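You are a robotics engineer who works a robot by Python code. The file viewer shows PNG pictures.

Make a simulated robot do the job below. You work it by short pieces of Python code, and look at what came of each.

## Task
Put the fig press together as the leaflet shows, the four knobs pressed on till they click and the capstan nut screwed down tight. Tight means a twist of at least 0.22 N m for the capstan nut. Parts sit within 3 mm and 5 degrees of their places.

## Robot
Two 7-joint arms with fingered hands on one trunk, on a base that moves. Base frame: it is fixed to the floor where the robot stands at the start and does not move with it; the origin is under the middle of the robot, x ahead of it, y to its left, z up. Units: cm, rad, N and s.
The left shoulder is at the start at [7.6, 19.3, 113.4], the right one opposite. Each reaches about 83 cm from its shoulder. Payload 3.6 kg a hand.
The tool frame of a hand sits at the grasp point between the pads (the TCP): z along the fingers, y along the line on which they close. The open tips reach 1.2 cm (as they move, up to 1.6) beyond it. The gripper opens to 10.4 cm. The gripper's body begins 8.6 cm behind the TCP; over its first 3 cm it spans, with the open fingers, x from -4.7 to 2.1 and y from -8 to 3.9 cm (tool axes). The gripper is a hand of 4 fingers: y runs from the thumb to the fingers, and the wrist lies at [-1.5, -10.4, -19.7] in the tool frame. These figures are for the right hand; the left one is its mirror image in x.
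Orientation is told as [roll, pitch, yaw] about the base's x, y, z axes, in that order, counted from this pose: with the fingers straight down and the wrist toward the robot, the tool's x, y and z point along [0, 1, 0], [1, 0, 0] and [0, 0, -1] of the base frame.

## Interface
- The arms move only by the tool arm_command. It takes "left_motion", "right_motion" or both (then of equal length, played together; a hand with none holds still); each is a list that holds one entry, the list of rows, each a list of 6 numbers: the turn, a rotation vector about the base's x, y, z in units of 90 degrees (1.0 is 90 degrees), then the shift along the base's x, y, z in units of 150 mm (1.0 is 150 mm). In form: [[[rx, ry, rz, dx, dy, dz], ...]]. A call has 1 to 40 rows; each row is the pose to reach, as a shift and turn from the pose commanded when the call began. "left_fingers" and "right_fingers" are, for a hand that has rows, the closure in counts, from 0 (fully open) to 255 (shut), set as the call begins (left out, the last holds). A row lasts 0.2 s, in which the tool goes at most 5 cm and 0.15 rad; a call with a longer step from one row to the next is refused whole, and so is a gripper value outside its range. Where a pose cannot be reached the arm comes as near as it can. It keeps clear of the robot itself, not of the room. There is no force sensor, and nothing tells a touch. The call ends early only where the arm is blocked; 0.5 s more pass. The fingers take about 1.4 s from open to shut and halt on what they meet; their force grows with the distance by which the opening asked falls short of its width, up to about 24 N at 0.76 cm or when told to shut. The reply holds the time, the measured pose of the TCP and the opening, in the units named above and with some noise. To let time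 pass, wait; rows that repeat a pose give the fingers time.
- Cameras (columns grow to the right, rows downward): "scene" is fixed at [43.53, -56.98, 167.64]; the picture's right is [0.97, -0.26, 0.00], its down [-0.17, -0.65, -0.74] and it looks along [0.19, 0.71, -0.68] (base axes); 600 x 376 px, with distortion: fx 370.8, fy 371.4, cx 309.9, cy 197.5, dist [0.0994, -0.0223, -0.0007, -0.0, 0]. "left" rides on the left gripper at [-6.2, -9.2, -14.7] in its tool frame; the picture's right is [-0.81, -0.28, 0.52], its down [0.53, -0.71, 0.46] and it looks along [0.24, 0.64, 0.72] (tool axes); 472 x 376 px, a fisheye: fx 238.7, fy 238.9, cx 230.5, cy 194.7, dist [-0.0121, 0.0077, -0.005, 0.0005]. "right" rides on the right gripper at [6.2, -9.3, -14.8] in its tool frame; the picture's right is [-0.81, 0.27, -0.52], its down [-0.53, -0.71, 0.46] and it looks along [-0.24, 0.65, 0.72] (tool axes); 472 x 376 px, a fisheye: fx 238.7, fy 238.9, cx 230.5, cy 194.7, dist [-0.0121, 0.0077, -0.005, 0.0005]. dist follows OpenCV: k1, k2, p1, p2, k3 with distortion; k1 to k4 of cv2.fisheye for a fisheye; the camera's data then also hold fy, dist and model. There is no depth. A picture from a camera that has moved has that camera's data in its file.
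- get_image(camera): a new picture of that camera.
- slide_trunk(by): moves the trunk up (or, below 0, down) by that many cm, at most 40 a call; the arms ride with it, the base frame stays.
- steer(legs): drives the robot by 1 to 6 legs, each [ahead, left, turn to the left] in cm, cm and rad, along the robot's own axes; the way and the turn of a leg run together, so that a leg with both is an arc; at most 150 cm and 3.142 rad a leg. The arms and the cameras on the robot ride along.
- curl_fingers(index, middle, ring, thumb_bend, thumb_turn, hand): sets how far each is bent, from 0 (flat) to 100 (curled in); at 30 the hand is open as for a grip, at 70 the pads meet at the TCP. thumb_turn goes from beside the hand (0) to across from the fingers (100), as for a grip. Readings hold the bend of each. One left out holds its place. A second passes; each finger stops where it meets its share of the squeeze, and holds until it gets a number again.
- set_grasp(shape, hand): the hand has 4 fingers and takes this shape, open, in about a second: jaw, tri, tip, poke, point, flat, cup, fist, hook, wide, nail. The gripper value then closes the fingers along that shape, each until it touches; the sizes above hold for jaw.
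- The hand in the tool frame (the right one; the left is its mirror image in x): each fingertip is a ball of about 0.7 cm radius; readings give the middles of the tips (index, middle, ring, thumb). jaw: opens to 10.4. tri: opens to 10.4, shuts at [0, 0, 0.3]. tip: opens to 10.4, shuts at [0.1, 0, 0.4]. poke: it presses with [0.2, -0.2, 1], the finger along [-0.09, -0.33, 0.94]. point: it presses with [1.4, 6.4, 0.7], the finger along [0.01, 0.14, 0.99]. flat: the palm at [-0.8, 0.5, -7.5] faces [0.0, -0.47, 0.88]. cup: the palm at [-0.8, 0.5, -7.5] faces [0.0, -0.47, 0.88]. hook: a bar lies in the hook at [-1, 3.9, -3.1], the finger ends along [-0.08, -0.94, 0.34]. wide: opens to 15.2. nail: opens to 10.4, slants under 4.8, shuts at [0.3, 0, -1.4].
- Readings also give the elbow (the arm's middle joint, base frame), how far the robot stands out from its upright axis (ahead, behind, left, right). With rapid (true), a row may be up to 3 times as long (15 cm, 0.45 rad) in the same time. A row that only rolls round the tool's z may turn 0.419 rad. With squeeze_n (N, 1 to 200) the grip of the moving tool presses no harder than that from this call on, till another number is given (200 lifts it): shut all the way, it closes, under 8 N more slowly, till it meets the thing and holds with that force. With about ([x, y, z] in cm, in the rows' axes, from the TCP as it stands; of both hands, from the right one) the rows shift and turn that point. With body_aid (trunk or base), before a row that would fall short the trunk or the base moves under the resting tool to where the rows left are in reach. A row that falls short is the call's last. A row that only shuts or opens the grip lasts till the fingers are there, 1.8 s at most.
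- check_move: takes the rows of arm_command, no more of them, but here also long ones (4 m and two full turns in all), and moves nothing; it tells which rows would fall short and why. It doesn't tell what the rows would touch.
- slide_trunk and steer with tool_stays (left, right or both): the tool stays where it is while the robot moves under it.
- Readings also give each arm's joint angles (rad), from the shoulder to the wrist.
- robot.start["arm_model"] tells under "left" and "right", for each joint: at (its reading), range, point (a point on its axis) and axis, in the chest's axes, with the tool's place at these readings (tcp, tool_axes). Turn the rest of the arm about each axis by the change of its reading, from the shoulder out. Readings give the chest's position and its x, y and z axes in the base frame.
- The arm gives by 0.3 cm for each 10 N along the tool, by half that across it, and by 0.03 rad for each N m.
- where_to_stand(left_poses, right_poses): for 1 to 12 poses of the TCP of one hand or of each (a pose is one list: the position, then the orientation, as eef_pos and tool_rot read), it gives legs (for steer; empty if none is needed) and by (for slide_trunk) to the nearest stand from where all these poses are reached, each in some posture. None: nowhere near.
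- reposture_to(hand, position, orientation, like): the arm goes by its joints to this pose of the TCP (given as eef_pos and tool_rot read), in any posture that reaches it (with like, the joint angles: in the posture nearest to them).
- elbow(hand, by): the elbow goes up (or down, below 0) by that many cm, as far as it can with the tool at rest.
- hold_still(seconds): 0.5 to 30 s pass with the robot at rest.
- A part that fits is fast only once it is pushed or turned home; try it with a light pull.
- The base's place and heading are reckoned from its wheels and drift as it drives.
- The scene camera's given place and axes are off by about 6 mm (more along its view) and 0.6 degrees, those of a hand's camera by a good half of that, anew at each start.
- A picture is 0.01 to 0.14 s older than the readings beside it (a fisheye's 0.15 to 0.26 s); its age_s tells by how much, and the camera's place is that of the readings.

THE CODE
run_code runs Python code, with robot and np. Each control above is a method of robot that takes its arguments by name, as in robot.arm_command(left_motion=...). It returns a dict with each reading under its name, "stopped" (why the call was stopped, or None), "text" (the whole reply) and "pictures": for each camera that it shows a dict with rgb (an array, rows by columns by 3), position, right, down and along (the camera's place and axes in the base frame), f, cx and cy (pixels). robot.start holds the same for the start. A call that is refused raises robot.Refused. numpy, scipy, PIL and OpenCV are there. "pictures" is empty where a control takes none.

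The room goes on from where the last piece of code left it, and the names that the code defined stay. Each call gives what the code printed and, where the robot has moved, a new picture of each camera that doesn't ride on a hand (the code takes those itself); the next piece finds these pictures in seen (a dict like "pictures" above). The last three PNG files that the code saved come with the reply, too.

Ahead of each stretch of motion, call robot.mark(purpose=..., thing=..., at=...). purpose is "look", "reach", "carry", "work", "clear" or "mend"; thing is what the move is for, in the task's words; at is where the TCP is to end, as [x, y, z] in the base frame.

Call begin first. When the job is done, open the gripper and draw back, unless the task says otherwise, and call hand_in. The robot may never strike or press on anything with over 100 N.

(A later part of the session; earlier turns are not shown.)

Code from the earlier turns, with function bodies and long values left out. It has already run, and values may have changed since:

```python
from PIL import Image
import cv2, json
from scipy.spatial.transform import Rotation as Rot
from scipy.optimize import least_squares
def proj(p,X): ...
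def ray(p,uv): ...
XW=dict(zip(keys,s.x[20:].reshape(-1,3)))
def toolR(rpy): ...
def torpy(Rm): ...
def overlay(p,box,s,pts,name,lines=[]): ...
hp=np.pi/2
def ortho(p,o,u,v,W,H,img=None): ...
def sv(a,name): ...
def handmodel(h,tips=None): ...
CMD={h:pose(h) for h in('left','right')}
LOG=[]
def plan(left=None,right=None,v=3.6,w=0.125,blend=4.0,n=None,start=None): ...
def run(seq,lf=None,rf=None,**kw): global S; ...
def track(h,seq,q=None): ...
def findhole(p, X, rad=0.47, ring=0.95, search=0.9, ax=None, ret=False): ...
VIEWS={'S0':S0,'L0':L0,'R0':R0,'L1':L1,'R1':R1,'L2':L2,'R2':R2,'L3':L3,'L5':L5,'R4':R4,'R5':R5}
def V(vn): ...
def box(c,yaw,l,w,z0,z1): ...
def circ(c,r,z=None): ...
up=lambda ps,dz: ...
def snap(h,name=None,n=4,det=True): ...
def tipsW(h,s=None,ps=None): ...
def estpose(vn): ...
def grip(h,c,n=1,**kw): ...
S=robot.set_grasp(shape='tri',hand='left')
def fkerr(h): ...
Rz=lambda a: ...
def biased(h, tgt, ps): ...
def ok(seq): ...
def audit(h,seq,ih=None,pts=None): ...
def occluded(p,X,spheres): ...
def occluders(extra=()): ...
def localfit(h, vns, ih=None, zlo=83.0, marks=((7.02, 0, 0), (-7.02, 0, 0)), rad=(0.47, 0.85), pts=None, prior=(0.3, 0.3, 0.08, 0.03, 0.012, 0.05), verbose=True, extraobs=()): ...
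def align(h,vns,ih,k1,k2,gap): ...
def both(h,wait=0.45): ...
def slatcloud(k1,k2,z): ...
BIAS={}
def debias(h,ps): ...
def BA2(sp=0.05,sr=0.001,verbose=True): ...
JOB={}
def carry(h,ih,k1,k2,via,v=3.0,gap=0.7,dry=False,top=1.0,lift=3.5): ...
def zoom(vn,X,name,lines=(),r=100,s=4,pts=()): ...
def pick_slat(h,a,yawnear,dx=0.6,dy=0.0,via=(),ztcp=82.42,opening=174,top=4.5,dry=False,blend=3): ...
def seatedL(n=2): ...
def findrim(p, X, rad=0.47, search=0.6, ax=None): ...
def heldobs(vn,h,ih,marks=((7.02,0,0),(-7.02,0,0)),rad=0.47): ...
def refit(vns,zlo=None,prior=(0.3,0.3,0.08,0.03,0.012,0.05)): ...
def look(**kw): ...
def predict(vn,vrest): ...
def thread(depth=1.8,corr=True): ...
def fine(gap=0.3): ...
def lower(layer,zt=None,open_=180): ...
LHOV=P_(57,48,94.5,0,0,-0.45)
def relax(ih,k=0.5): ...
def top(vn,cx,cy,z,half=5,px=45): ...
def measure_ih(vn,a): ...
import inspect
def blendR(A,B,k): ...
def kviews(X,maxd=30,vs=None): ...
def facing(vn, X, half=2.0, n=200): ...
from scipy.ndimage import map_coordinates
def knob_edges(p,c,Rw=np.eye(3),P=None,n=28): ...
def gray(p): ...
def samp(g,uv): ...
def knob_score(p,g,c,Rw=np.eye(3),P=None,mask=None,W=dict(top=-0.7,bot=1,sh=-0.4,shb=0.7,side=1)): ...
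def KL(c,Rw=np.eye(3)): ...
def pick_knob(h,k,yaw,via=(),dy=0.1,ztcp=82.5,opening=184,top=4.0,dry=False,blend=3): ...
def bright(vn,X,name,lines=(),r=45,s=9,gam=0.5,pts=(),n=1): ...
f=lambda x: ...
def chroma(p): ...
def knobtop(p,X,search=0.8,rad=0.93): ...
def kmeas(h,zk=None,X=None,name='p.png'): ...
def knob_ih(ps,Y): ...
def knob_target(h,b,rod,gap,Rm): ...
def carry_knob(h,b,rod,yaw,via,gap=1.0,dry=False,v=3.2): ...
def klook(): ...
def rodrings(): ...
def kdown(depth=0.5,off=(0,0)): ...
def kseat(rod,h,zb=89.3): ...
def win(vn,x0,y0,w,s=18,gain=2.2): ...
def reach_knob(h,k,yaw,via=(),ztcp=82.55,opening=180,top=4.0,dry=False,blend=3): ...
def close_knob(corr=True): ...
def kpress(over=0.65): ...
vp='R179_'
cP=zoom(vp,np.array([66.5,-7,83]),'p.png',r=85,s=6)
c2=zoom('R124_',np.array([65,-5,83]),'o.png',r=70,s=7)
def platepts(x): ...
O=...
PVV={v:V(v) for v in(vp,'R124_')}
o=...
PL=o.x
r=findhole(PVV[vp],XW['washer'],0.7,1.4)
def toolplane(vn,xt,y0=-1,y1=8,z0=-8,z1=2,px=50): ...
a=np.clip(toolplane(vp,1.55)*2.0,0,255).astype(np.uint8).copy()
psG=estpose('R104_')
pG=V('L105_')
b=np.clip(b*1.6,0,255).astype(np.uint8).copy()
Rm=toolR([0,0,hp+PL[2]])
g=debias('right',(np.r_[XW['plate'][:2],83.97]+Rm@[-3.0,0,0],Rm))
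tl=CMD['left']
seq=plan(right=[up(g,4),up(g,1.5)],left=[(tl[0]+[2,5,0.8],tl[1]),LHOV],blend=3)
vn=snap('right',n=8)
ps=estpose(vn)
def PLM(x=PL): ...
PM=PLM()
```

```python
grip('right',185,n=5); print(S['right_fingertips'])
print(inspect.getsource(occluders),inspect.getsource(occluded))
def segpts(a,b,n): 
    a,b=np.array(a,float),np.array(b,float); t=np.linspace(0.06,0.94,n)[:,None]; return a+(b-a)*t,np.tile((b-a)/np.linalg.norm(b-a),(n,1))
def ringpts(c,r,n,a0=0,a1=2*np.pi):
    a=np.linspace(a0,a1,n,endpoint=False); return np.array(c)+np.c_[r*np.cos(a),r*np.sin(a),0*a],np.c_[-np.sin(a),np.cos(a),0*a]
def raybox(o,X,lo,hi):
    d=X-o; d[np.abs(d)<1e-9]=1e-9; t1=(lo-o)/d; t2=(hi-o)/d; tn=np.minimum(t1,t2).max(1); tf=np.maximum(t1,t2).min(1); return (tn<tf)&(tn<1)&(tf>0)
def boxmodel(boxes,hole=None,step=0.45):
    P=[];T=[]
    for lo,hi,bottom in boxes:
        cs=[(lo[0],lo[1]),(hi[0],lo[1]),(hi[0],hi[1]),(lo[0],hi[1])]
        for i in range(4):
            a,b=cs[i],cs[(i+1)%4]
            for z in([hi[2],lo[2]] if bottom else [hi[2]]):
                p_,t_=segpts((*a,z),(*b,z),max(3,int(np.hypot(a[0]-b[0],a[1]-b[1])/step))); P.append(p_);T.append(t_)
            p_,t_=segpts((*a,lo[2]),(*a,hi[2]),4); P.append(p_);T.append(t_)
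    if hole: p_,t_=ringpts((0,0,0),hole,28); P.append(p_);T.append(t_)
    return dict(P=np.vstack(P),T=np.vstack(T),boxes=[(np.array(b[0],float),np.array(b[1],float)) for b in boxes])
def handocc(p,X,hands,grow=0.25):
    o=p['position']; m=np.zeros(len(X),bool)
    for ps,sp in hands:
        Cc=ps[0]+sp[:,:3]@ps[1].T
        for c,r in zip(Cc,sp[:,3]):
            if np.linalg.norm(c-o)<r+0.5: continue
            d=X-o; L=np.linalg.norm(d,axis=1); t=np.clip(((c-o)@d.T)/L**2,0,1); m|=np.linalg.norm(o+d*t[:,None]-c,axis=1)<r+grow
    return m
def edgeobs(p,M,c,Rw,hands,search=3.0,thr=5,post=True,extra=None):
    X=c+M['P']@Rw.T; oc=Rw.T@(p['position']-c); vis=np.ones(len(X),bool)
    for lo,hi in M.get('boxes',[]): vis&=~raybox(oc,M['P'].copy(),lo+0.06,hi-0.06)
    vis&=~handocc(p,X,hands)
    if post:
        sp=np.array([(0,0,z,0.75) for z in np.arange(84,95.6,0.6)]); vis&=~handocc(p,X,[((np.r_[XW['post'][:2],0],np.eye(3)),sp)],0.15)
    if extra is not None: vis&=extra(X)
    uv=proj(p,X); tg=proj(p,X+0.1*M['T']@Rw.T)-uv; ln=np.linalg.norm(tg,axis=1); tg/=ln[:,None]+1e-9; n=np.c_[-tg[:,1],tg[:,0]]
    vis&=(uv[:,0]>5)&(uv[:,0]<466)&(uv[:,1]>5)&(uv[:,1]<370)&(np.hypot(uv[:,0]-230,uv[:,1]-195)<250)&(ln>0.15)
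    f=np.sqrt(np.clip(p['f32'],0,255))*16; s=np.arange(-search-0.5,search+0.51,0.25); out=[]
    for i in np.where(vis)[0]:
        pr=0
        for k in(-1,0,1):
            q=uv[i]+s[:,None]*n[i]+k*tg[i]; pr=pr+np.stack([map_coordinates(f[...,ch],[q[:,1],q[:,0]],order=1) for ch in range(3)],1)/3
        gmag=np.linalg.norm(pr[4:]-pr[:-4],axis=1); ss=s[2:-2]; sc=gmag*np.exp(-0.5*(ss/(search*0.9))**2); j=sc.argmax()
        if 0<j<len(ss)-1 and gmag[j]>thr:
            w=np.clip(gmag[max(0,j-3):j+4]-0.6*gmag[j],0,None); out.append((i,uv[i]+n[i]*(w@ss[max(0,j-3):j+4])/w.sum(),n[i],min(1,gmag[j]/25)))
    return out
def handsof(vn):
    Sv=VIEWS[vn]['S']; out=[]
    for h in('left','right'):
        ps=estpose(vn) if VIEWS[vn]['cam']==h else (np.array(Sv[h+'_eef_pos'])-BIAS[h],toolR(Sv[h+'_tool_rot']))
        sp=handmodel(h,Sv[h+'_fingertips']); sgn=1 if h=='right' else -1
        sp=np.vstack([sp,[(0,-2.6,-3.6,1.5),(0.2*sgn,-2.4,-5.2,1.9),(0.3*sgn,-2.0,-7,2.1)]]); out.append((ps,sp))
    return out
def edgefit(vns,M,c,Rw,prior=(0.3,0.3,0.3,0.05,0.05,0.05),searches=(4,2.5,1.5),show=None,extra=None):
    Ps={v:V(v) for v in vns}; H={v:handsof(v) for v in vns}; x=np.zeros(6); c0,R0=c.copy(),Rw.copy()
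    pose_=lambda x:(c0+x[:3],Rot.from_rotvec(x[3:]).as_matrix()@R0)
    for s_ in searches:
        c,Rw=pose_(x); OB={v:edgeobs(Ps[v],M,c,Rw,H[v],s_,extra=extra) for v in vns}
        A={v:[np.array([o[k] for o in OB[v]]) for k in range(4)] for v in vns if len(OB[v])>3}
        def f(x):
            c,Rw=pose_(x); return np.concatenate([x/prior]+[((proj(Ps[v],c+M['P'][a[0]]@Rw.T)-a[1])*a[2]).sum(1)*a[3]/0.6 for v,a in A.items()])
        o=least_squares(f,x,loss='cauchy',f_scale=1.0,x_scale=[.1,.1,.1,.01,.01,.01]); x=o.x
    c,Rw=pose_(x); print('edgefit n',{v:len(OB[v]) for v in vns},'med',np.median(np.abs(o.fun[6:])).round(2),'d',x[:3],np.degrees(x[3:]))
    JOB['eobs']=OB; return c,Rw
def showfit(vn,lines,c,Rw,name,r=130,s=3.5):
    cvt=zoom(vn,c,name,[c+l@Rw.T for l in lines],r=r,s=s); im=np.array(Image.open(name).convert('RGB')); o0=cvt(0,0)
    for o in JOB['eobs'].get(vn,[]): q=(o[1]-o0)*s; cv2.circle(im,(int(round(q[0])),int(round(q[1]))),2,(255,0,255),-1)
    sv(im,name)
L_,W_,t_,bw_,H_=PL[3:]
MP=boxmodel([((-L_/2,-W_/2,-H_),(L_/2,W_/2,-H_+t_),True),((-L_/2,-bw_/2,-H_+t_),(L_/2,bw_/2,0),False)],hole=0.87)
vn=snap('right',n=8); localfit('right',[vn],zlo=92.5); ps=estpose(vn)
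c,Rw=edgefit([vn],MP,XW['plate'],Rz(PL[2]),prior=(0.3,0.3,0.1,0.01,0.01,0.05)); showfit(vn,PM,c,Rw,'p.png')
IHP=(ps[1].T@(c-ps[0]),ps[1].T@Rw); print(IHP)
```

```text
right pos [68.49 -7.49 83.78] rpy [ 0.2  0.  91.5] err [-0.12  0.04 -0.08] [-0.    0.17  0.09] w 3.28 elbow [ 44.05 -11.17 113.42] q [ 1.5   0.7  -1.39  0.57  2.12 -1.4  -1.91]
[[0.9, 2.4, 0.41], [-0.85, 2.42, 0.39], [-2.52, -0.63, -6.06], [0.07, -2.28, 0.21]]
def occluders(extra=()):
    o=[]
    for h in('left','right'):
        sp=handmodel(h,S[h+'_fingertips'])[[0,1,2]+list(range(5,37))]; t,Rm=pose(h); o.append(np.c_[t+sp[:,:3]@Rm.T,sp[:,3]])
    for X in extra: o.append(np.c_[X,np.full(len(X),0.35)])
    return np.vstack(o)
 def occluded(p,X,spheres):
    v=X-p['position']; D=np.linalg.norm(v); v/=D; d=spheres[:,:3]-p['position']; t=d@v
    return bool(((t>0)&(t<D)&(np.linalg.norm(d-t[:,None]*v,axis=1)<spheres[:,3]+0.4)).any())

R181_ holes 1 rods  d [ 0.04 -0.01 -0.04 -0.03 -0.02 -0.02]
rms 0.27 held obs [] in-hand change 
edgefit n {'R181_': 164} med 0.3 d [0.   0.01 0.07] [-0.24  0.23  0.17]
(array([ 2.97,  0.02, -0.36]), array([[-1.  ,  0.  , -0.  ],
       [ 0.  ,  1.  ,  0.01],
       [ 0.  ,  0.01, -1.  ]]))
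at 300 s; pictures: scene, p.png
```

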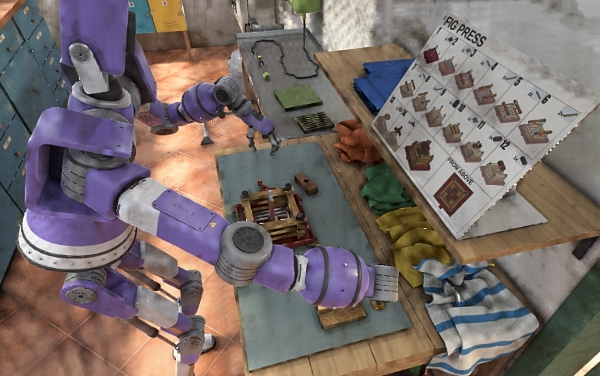

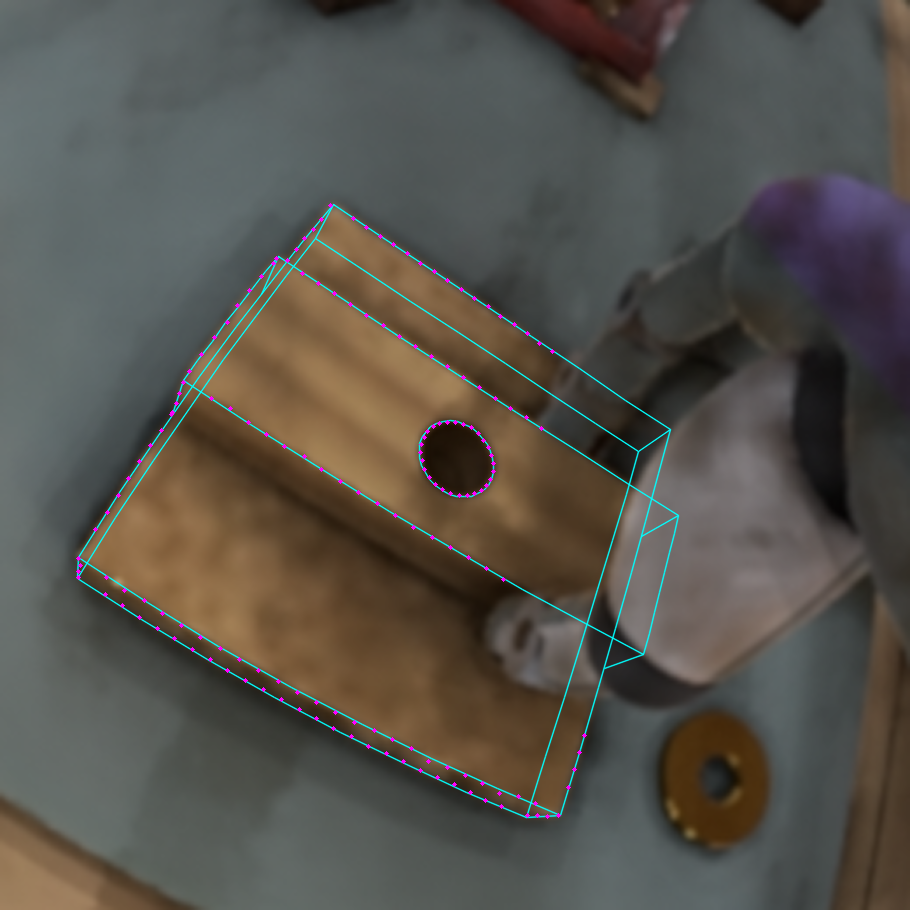

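```python
t=CMD['right']; robot.mark(purpose="carry",thing="pressing plate",at=[54.74,22.1,86.7])
run({'right':[up(t,0.3),up(t,0.9),up(t,1.6),up(t,2.2),up(t,2.2)]}); print(S['right_fingertips'])
def partlook(h,M,lines,ih,two=True,prior=(0.3,0.3,0.3,0.05,0.05,0.05),searches=(4,2.5,1.5),zlo=92.5,r=130,r2=80,extra=None):
    o='left' if h=='right' else 'right'; vns=[snap(h,n=8)]+([snap(o,n=8)] if two else []); localfit(h,vns,zlo=zlo); ps=estpose(vns[0])
    c,Rw=edgefit(vns,M,ps[0]+ps[1]@ih[0],ps[1]@ih[1],prior=prior,searches=searches,extra=extra); JOB.update(vns=vns,ps=ps,c=c,Rw=Rw,h=h)
    PLN=[(l-c)@Rw for l in [circ(XW['post'],0.6),circ(XW['post']-[0,0,3.7],0.8)]]
    showfit(vns[0],lines+PLN,c,Rw,'p.png',r=r,s=450/r)
    if two: showfit(vns[1],lines+PLN,c,Rw,'o.png',r=r2,s=450/r2)
    print('part',c,'axis off',c[:2]-XW['post'][:2],'rpy',Rot.from_matrix(Rw).as_euler('xyz',degrees=True)); return (ps[1].T@(c-ps[0]),ps[1].T@Rw)
ih=partlook('right',MP,PM,IHP,two=False); print(ih[0])
```

```text
right pos [68.73 -7.58 85.91] rpy [ 0.1  0.  91.5] err [ 0.12 -0.05 -0.15] [-0.    0.06  0.09] w 3.32 elbow [ 43.13 -12.84 114.63] q [ 1.52  0.76 -1.38  0.68  2.11 -1.4  -1.84]
[[0.79, 2.32, 0.47], [-0.95, 2.38, 0.31], [-2.58, -0.34, -6.64], [0.0, -2.44, 0.22]]
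R182_ holes 1 rods  d [ 0.05  0.01 -0.03 -0.01 -0.03 -0.03]
rms 0.29 held obs [] in-hand change 
edgefit n {'R182_': 159} med 0.2 d [-0.04 -0.1  -0.38] [-0.89 -5.05  0.45]
part [65.48 -7.6  86.  ] axis off [ 10.74 -32.64] rpy [-1.42 -4.98  2.07]
[ 3.02 -0.07  0.02]
at 301 s; pictures: scene, p.png
```

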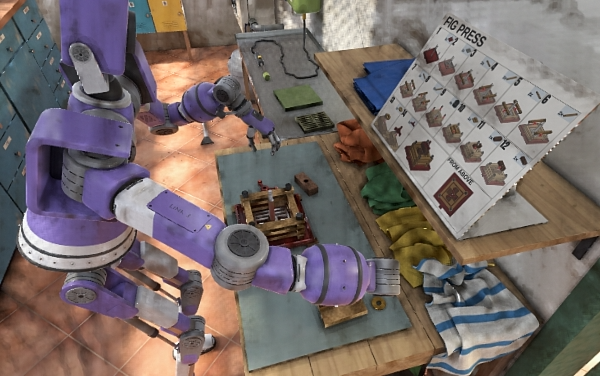

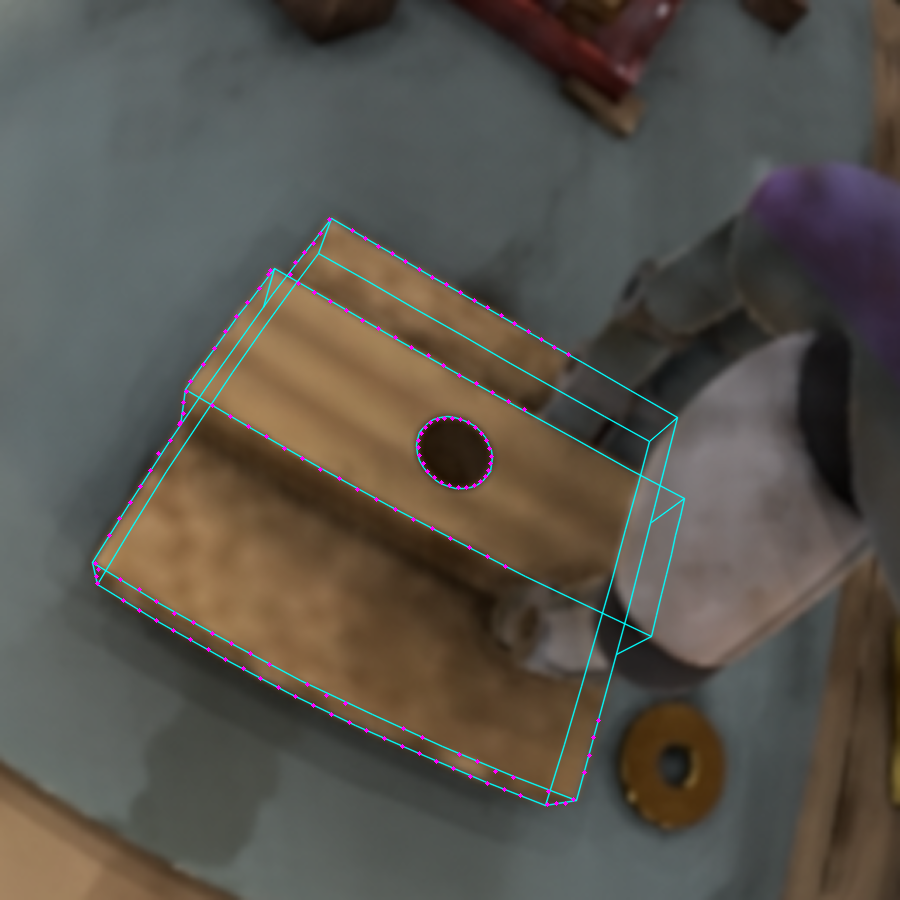

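```python
IHP=ih
def handpose(ih,c,yaw): 
    Rw=Rz(yaw); Rm=Rw@ih[1].T; return (np.array(c,float)-Rm@ih[0],Rm)
tg=debias('right',handpose(IHP,[63.5,-2,89],np.radians(-28)))
seq=plan(right=[tg],v=1.6,w=0.09); seq['right']+=[tg]; assert ok(seq); print(len(seq['right'])); run(seq); print(S['right_fingertips'])
ih=partlook('right',MP,PM,IHP,two=False); print(ih[0],Rot.from_matrix(ih[1]@IHP[1].T).as_rotvec(degrees=True))
```

```text
9
right pos [66.36 -3.66 88.48] rpy [ 4.9 -1.3 61.4] err [ 0.14 -0.09 -0.16] [-0.06 -0.15 -0.01] w 3.27 elbow [ 36.7  -18.92 116.8 ] q [ 1.5   1.06 -1.44  1.32  2.09 -0.93 -1.09]
[[0.79, 2.32, 0.47], [-0.93, 2.39, 0.42], [-2.58, -0.34, -6.64], [0.0, -2.44, 0.22]]
R183_ holes 1 rods  d [-0.09  0.01  0.04  0.02  0.04  0.03]
rms 0.43 held obs [] in-hand change 
edgefit n {'R183_': 159} med 0.21 d [ 0.03  0.02 -0.18] [-1.81 -2.27 -0.55]
part [63.42 -2.11 88.61] axis off [  8.68 -27.15] rpy [ -0.53  -2.83 -28.5 ]
[ 2.99 -0.04  0.2 ] [ 0.46 -2.87  0.53]
at 303 s; pictures: scene, p.png
```

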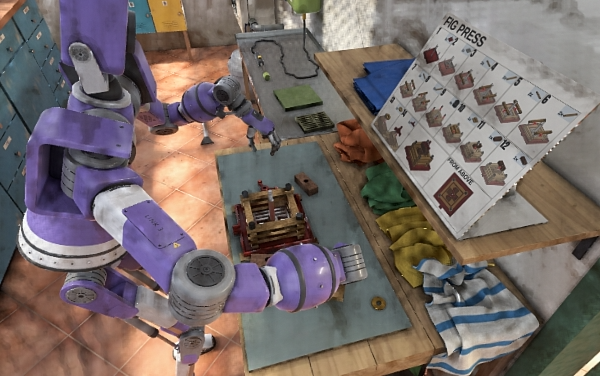

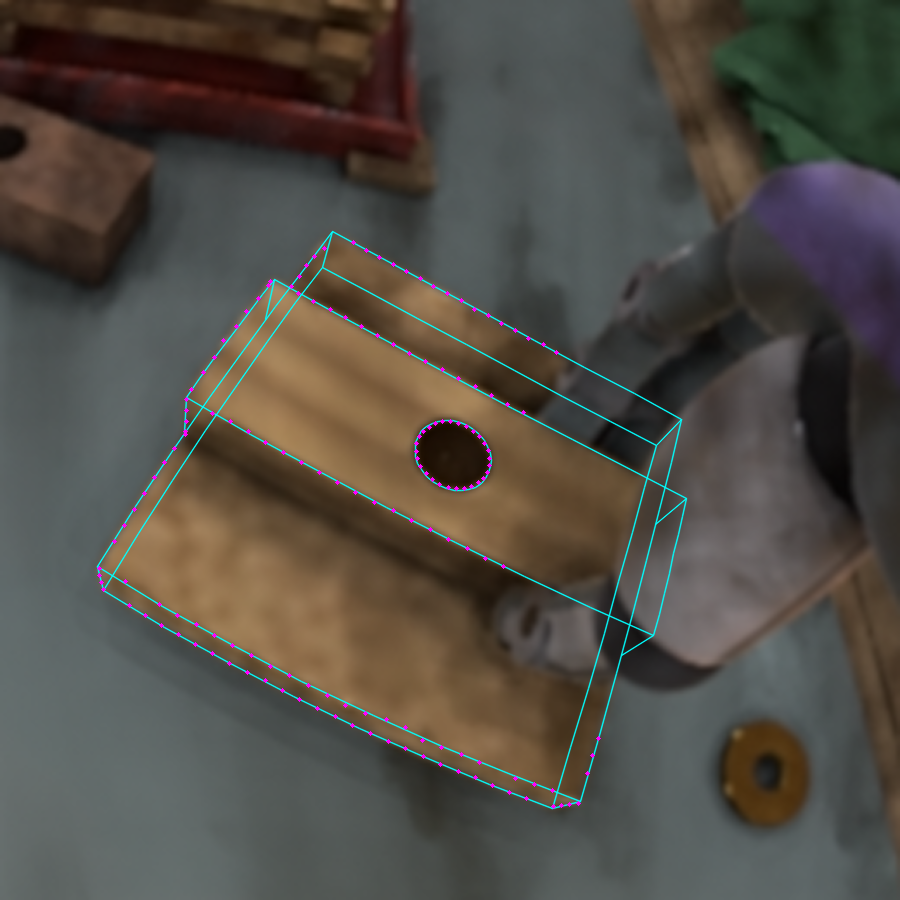

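```python
print([k for k in S if not k.startswith(('left','right'))]); print([l[1].get('time') for l in LOG[-5:]])
r=robot.get_image(camera='right'); print(r['text'][:300]); print({k:v for k,v in r.items() if k not in('pictures','text')})
ih2=partlook('right',MP,PM,ih,two=False); print(ih2[0],Rot.from_matrix(ih2[1]@ih[1].T).as_rotvec(degrees=True))
r=robot.get_image(camera='right'); print(r['text'][:100])
```

```text
['stopped', 'text', 'time_s', 'trunk travel left (down, up)', 'robot x, y, heading', 'stands out', 'chest position', 'chest axes', 'pictures']
[None, None, None, None, None]
taken
{'stopped': None, 'taken': ''}
R184_ holes 1 rods  d [-0.09  0.01  0.04  0.02  0.04  0.03]
rms 0.43 held obs [] in-hand change 
edgefit n {'R184_': 159} med 0.19 d [-0.  0.  0.] [-0.04 -0.14 -0.06]
part [63.42 -2.11 88.61] axis off [  8.67 -27.15] rpy [ -0.5   -2.98 -28.56]
[ 2.99 -0.04  0.2 ] [-0.04 -0.14  0.06]
taken
at 303 s; pictures: p.png
```

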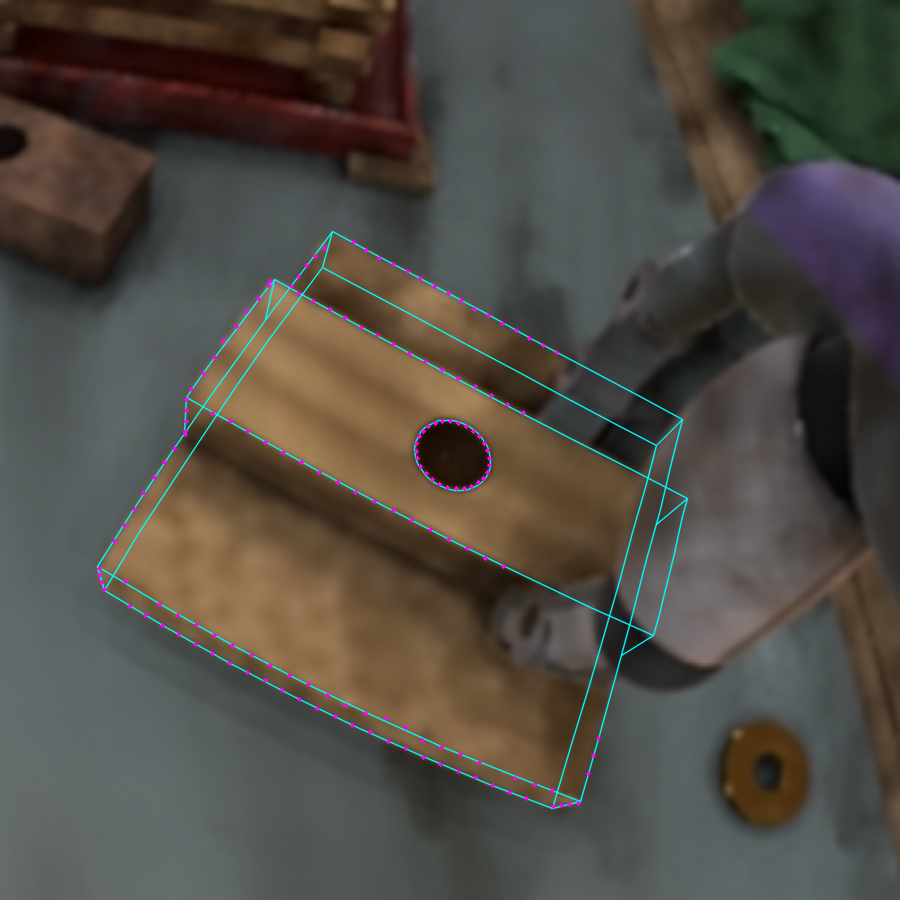

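```python
IHP=ih2
def sag(ih,deg):
    Q=Rot.from_rotvec([0,-np.radians(deg),0]).as_matrix(); o=np.array([0,0,0.4]); return o+Q@(ih[0]-o),Q@ih[1]
ihs=sag(IHP,3); print(ihs[0]); A=XW['post'][:2]
wp=[debias('right',handpose(ihs,c_,np.radians(y_))) for c_,y_ in(((60.5,5,96),-50),((56.3,15,101),-80),((*A,100.7),-90),((*A,99.75),-90))]
tg=debias('right',handpose(ihs,(*A,99.65),-hp))
seq=plan(right=wp,v=3.2,w=0.11,blend=4); seq['right']+=[tg,tg]; print(len(seq['right']),[round(float(a[0][3]),2) for a in track('right',seq['right'])],tg[0],np.degrees(torpy(tg[1])))
print([np.round(s[0]+s[1]@ihs[0],1).tolist() for s in seq['right']])
assert ok(seq); run(seq); print(S['right_fingertips'])
ih=partlook('right',MP,PM,ihs,two=True,searches=(5,3,2,1.5),prior=(0.3,0.3,0.3,0.08,0.08,0.08)); print(ih[0],Rot.from_matrix(ih[1]@IHP[1].T).as_rotvec(degrees=True))
```

```text
[ 3.   -0.04  0.36]
16 [1.4, 1.53, 1.66, 1.79, 1.92, 2.05, 2.17, 2.28, 2.38, 2.45, 2.47, 2.48, 2.47, 2.46, 2.46, 2.46] [54.64 21.91 99.29] [11.04 -1.79 -0.1 ]
[[63.1, -1.2, 89.5], [62.4, 0.4, 91.2], [61.6, 2.2, 93.1], [60.8, 4.1, 94.9], [59.9, 6.0, 96.3], [59.1, 8.0, 97.4], [58.3, 10.0, 98.4], [57.4, 11.9, 99.4], [56.6, 14.1, 100.3], [55.9, 16.9, 100.7], [55.4, 19.8, 100.7], [55.0, 22.7, 100.6], [54.6, 24.7, 100.5], [54.6, 24.9, 99.6], [54.6, 24.9, 99.5], [54.6, 24.9, 99.5]]
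right pos [54.65 21.99 99.12] rpy [11.1 -1.7  0.1] err [ 0.01  0.08 -0.17] [0.08 0.07 0.16] w 3.27 elbow [ 44.63 -12.55 117.7 ] q [ 1.68  0.74 -1.56  2.46  0.62 -1.53  1.76]
[[0.79, 2.32, 0.47], [-0.93, 2.39, 0.42], [-2.58, -0.34, -6.64], [0.0, -2.44, 0.22]]
R185_ holes 3 rods  d [ 0.07  0.    0.01  0.03 -0.07 -0.07]
L186_ holes 2 rods  d [-0.01 -0.11 -0.02 -0.05  0.03  0.01]
rms 0.52 held obs [] in-hand change 
edgefit n {'R185_': 160, 'L186_': 191} med 0.5 d [-0.03  0.01  0.03] [-0.06  0.11  0.26]
part [54.61 25.05 99.63] axis off [-0.13  0.01] rpy [ -0.05  -0.03 -89.61]
[ 3.02 -0.07  0.33] [ 0.15 -3.05 -0.24]
at 306 s; pictures: scene, p.png, o.png
```

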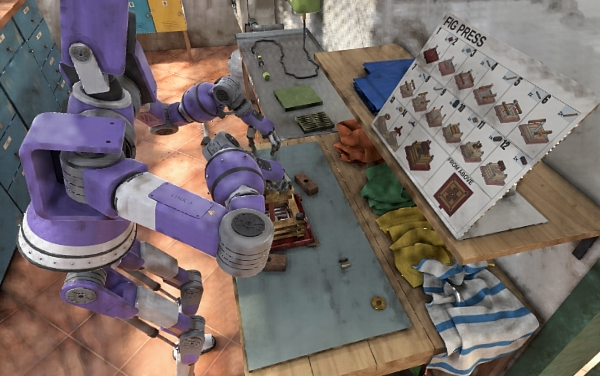

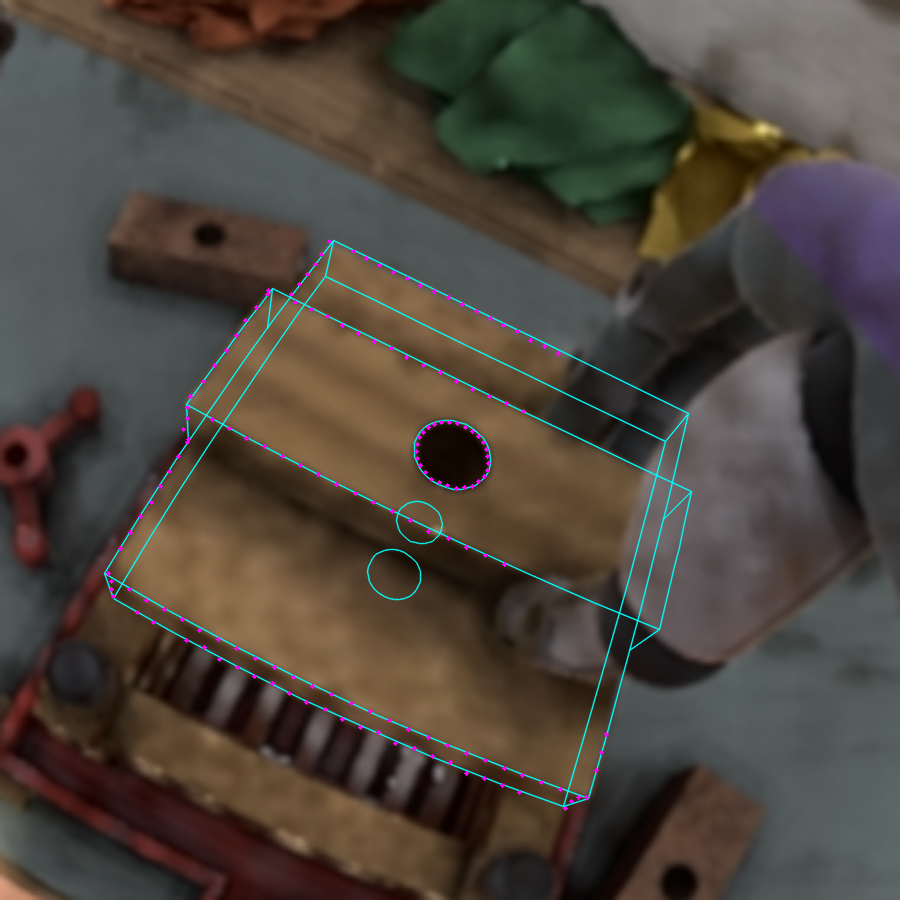

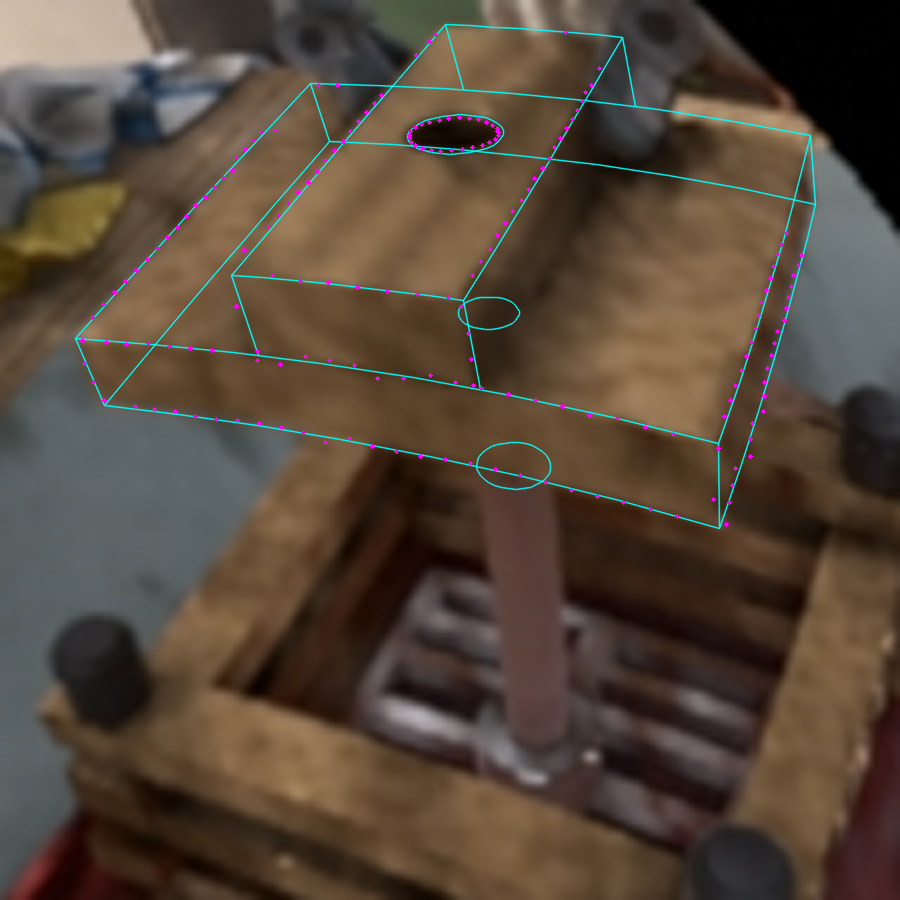

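```python
def pdown(h,ih,zs,yaw,rate=0.19,hold=1,off=(0,0)):
    ps=JOB['ps']; seq=[]; zs=list(zs)+[zs[-1]]*hold
    for i,z in enumerate(zs): seq.append(biased(h,handpose(sag(ih,rate*(i+1)),(*(XW['post'][:2]+off),z),yaw),ps))
    seq={h:seq}; assert ok(seq); run(seq); print(S[h+'_fingertips'],fkerr(h)); return sag(ih,rate*len(zs))
IHP=ih
ihs=pdown('right',IHP,[99.35,98.95,98.4,97.6,96.7,96.0],-hp)
ih=partlook('right',MP,PM,ihs,searches=(4,2,1.5)); print(ih[0],Rot.from_matrix(ih[1]@IHP[1].T).as_rotvec(degrees=True))
```

```text
right pos [54.72 21.88 95.62] rpy [12.1 -2.1 -0.7] err [-0.04 -0.02 -0.03] [-0.31 -0.28 -0.21] w 3.27 elbow [ 43.55 -12.83 115.44] q [ 1.58  0.76 -1.62  2.42  0.48 -1.47  1.78]
[[0.79, 2.32, 0.47], [-0.93, 2.39, 0.42], [-2.58, -0.34, -6.64], [0.0, -2.44, 0.22]] [ 0.02 -0.1  -0.13]
R187_ holes 3 rods  d [ 0.04 -0.03 -0.02 -0.03 -0.01 -0.03]
L188_ holes 2 rods  d [-0.01 -0.08 -0.02 -0.04  0.03  0.01]
rms 0.43 held obs [] in-hand change 
edgefit n {'R187_': 159, 'L188_': 212} med 0.29 d [-0.03 -0.02  0.04] [1.49 0.38 0.32]
part [54.72 25.   95.91] axis off [-0.02 -0.05] rpy [ -0.23   1.26 -90.08]
[ 3.01 -0.1   0.36] [ 0.45  0.16 -0.18]
at 308 s; pictures: scene, p.png, o.png
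```

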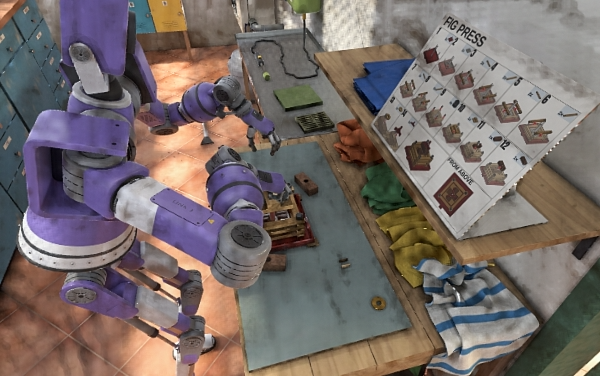

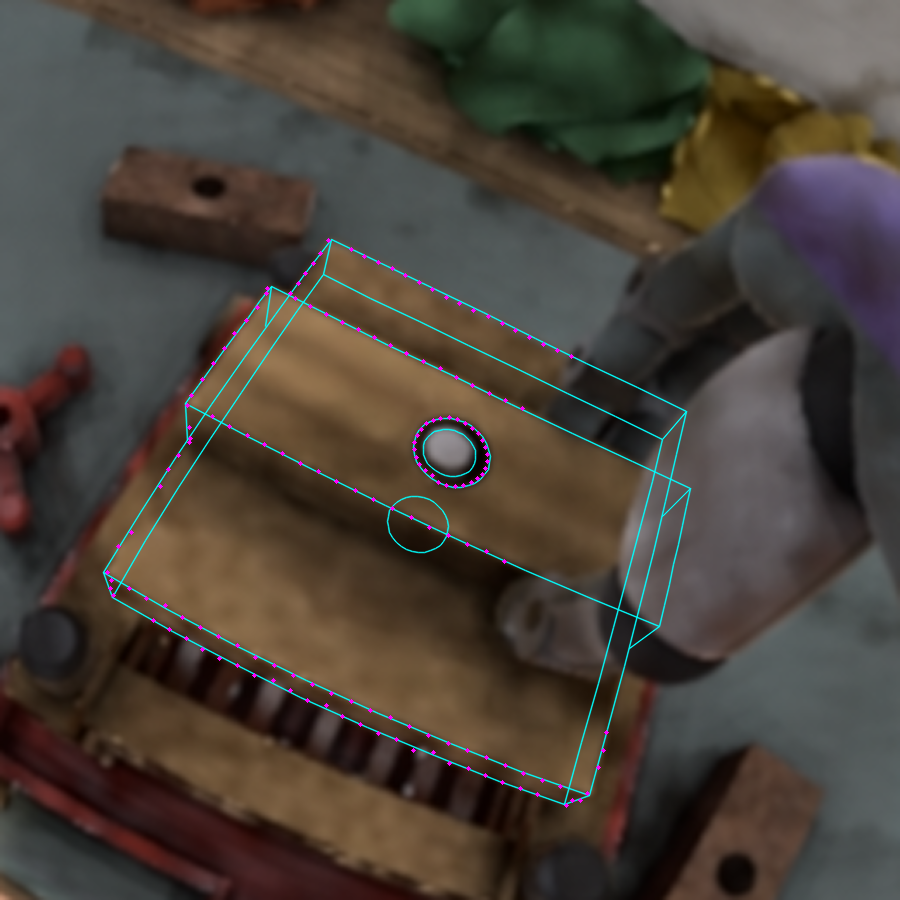

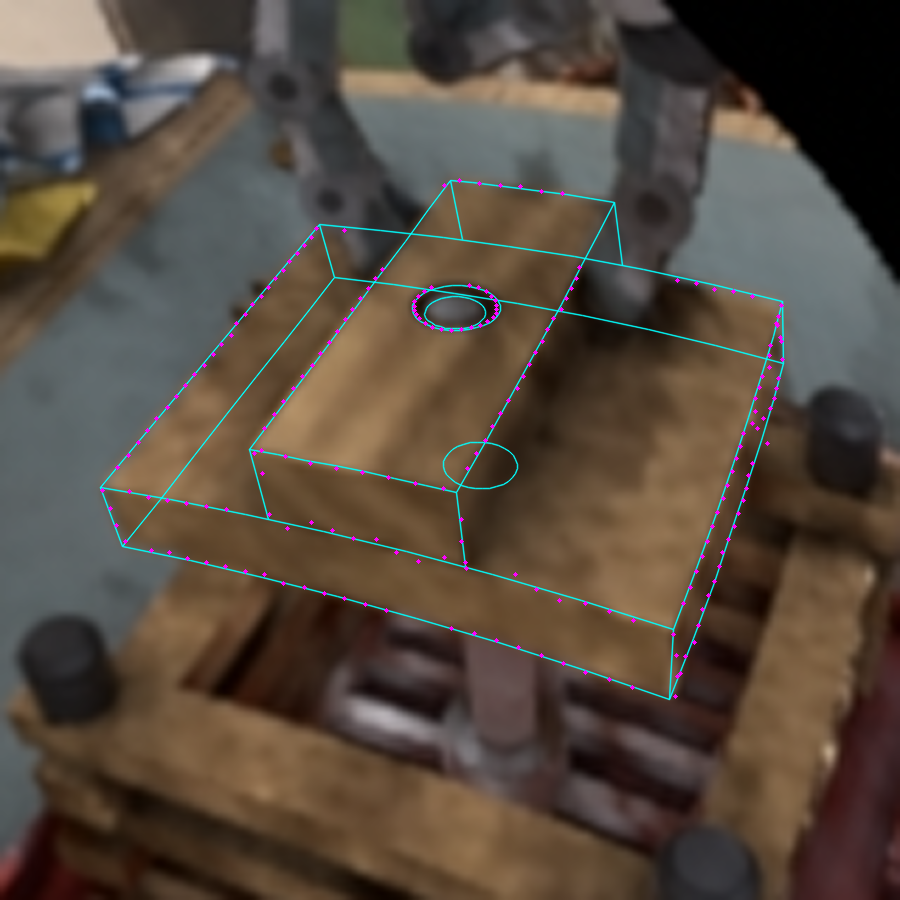

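```python
IHP=ih
ihs=pdown('right',IHP,[95.6,95.15,94.6,93.9,93.2,92.8],-hp,rate=0)
ih=partlook('right',MP,PM,ihs,searches=(3,2,1.5)); print(ih[0],Rot.from_matrix(ih[1]@IHP[1].T).as_rotvec(degrees=True))
```

```text
right pos [54.83 21.86 92.65] rpy [11.3 -1.9 -0.2] err [ 0.04 -0.08  0.04] [0.16 0.18 0.15] w 3.27 elbow [ 43.4  -12.35 113.85] q [ 1.54  0.74 -1.68  2.37  0.4  -1.44  1.78]
[[0.79, 2.32, 0.47], [-0.93, 2.39, 0.42], [-2.58, -0.34, -6.64], [0.0, -2.44, 0.22]] [-0.01 -0.04 -0.07]
R189_ holes 3 rods  d [ 0.03  0.06  0.01  0.05 -0.03  0.02]
L190_ holes 2 rods  d [-0.01 -0.09 -0.02 -0.05  0.03  0.01]
rms 0.44 held obs [] in-hand change 
edgefit n {'R189_': 139, 'L190_': 195} med 0.27 d [ 0.01 -0.   -0.01] [-0.28 -0.07 -0.14]
part [54.65 25.06 92.95] axis off [-0.1   0.02] rpy [ -0.27   0.12 -89.7 ]
[ 3.01 -0.09  0.37] [-0.1  -0.28  0.11]
at 310 s; pictures: scene, p.png, o.png
```

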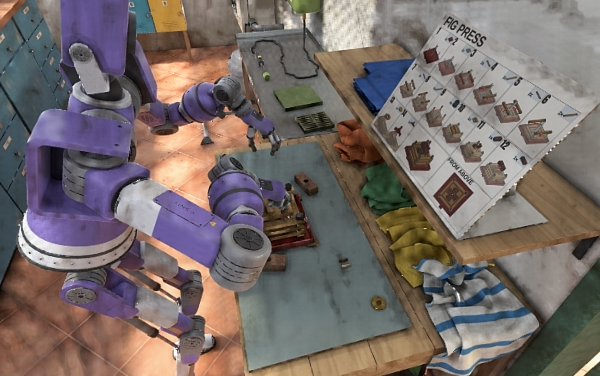

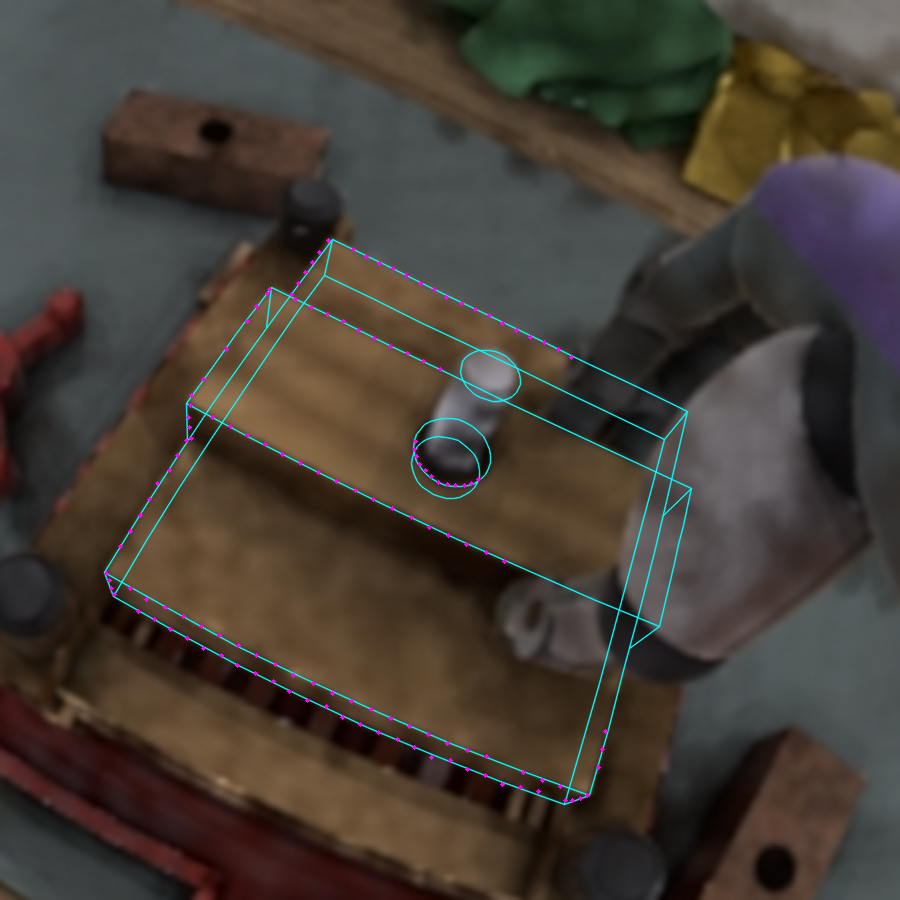

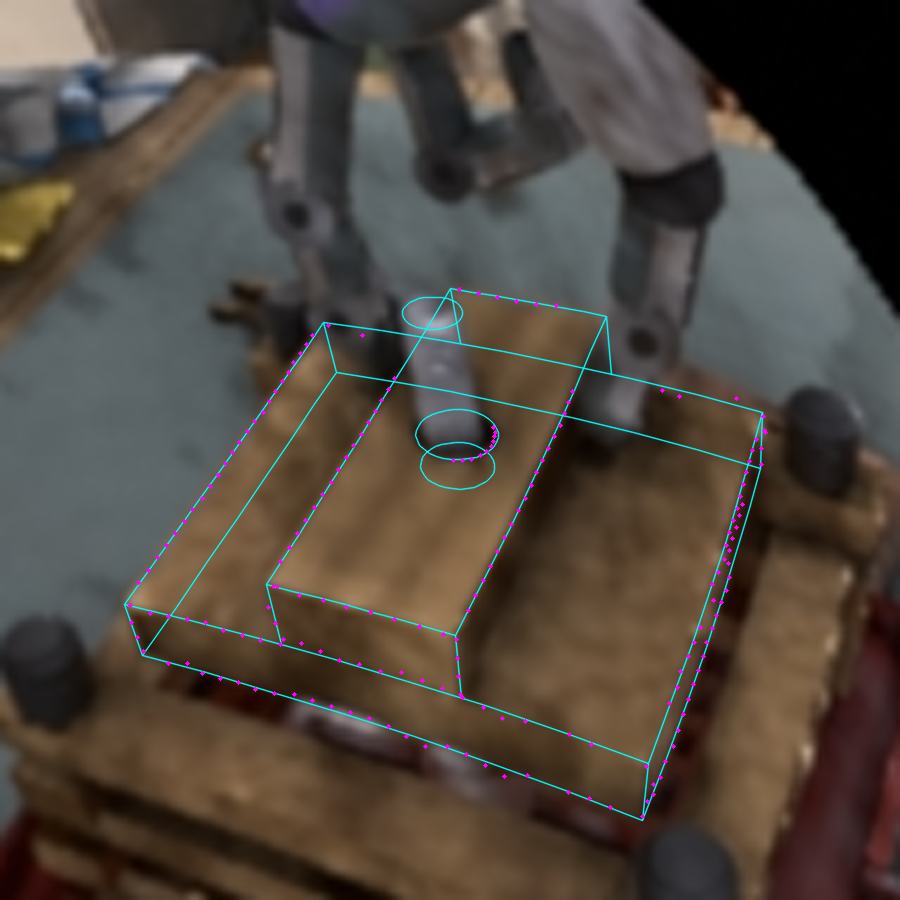

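```python
IHP=ih; vl=JOB['vns'][1]; ps=JOB['ps']
cL=zoom(vl,JOB['c'],'o.png',r=80,s=450/80)
def ontool(vn,uv,ps,xt):
    p=V(vn); o=ps[1].T@(p['position']-ps[0]); d=ps[1].T@ray(p,uv)[0]; return o+d*(xt-o[0])/d[0]
for nm,uv,xt in(('ring pip pin',(452,175),-2.1),('ring pip low',(445,201),-2.7),('ring dip',(565,135),-2.1),('ring mid low',(520,183),-2.7),('idx pip',(297,214),1.6),('thumb',(643,342),0.8)):
    q=ontool(vl,cL(*uv),ps,xt); print(nm,q,'world rel',ps[1]@q,'final',ps[0]+ps[1]@q-[0,0,92.95-86.98])
print(S['right_bend'])
```

```text
ring pip pin [-2.1   1.44 -3.61] world rel [ 1.32 -2.77  3.17] final [56.06 19.26 89.93]
ring pip low [-2.7   1.89 -2.76] world rel [ 1.8  -3.2   2.24] final [56.54 18.84 88.99]
ring dip [-2.1  -1.29 -4.98] world rel [-1.45 -3.03  4.42] final [53.28 19.   91.18]
ring mid low [-2.7   0.02 -3.5 ] world rel [-0.09 -3.34  2.9 ] final [54.64 18.7  89.66]
idx pip [ 1.6   3.71 -3.4 ] world rel [3.58 0.89 3.77] final [58.32 22.92 90.53]
thumb [ 0.8  -3.52 -1.71] world rel [-3.58  0.46  1.71] final [51.16 22.5  88.47]
[57.0, 57.0, 100.0, 57.0, 100.0]
at 310 s; pictures: o.png
```

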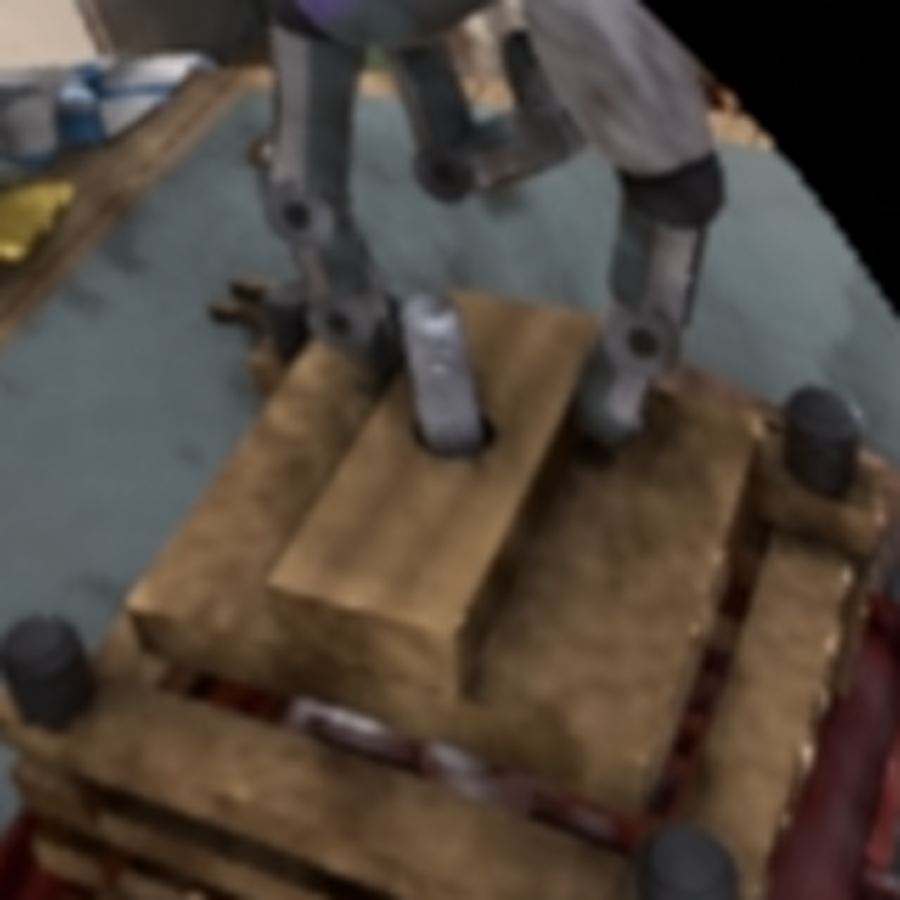

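```python
zs=[92.55,92.15,91.6,90.9,90.1,89.3,88.5,87.8,87.3,87.3]; un=[0,0,0,0,0.3,0.8,1.5,2.3,3,3]
seq=[]
for z,u in zip(zs,un):
    t=biased('right',handpose(IHP,(*XW['post'][:2],z),-hp),ps); Q=Rot.from_rotvec(t[1]@[0,-np.radians(u),0]).as_matrix(); seq.append((t[0],Q@t[1]))
print(np.degrees(torpy(seq[0][1])),np.degrees(torpy(seq[-1][1])))
assert np.degrees(torpy(seq[-1][1]))[0]<10
seq={'right':seq}; assert ok(seq); run(seq); print(S['right_fingertips'],fkerr('right'))
ih=partlook('right',MP,PM,sag(IHP,-2.5),searches=(3,2,1.5),extra=lambda X:X[:,2]>86.5)
```

```text
[11.01 -2.35 -0.66] [ 8.01 -2.35 -0.66]
right pos [55.01 22.02 86.99] rpy [ 8.3 -2.5 -0.6] err [0.14 0.1  0.03] [ 0.24 -0.18  0.1 ] w 3.28 elbow [ 43.4  -10.8  111.19] q [ 1.44  0.69 -1.76  2.25  0.24 -1.41  1.8 ]
[[0.79, 2.32, 0.47], [-0.93, 2.39, 0.42], [-2.58, -0.34, -6.64], [-0.05, -2.36, 0.34]] [ 0.06  0.02 -0.05]
R191_ holes 3 rods  d [-0.07  0.01  0.1  -0.    0.03  0.01]
L192_ holes 2 rods  d [-0.02 -0.07 -0.02 -0.04  0.04  0.01]
rms 0.44 held obs [] in-hand change 
edgefit n {'R191_': 46, 'L192_': 57} med 0.18 d [-0.04  0.02 -0.04] [-1.63 -0.54  0.38]
part [54.79 25.17 87.32] axis off [0.04 0.13] rpy [  0.98  -1.96 -89.64]
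at 312 s; pictures: scene, p.png, o.png
```

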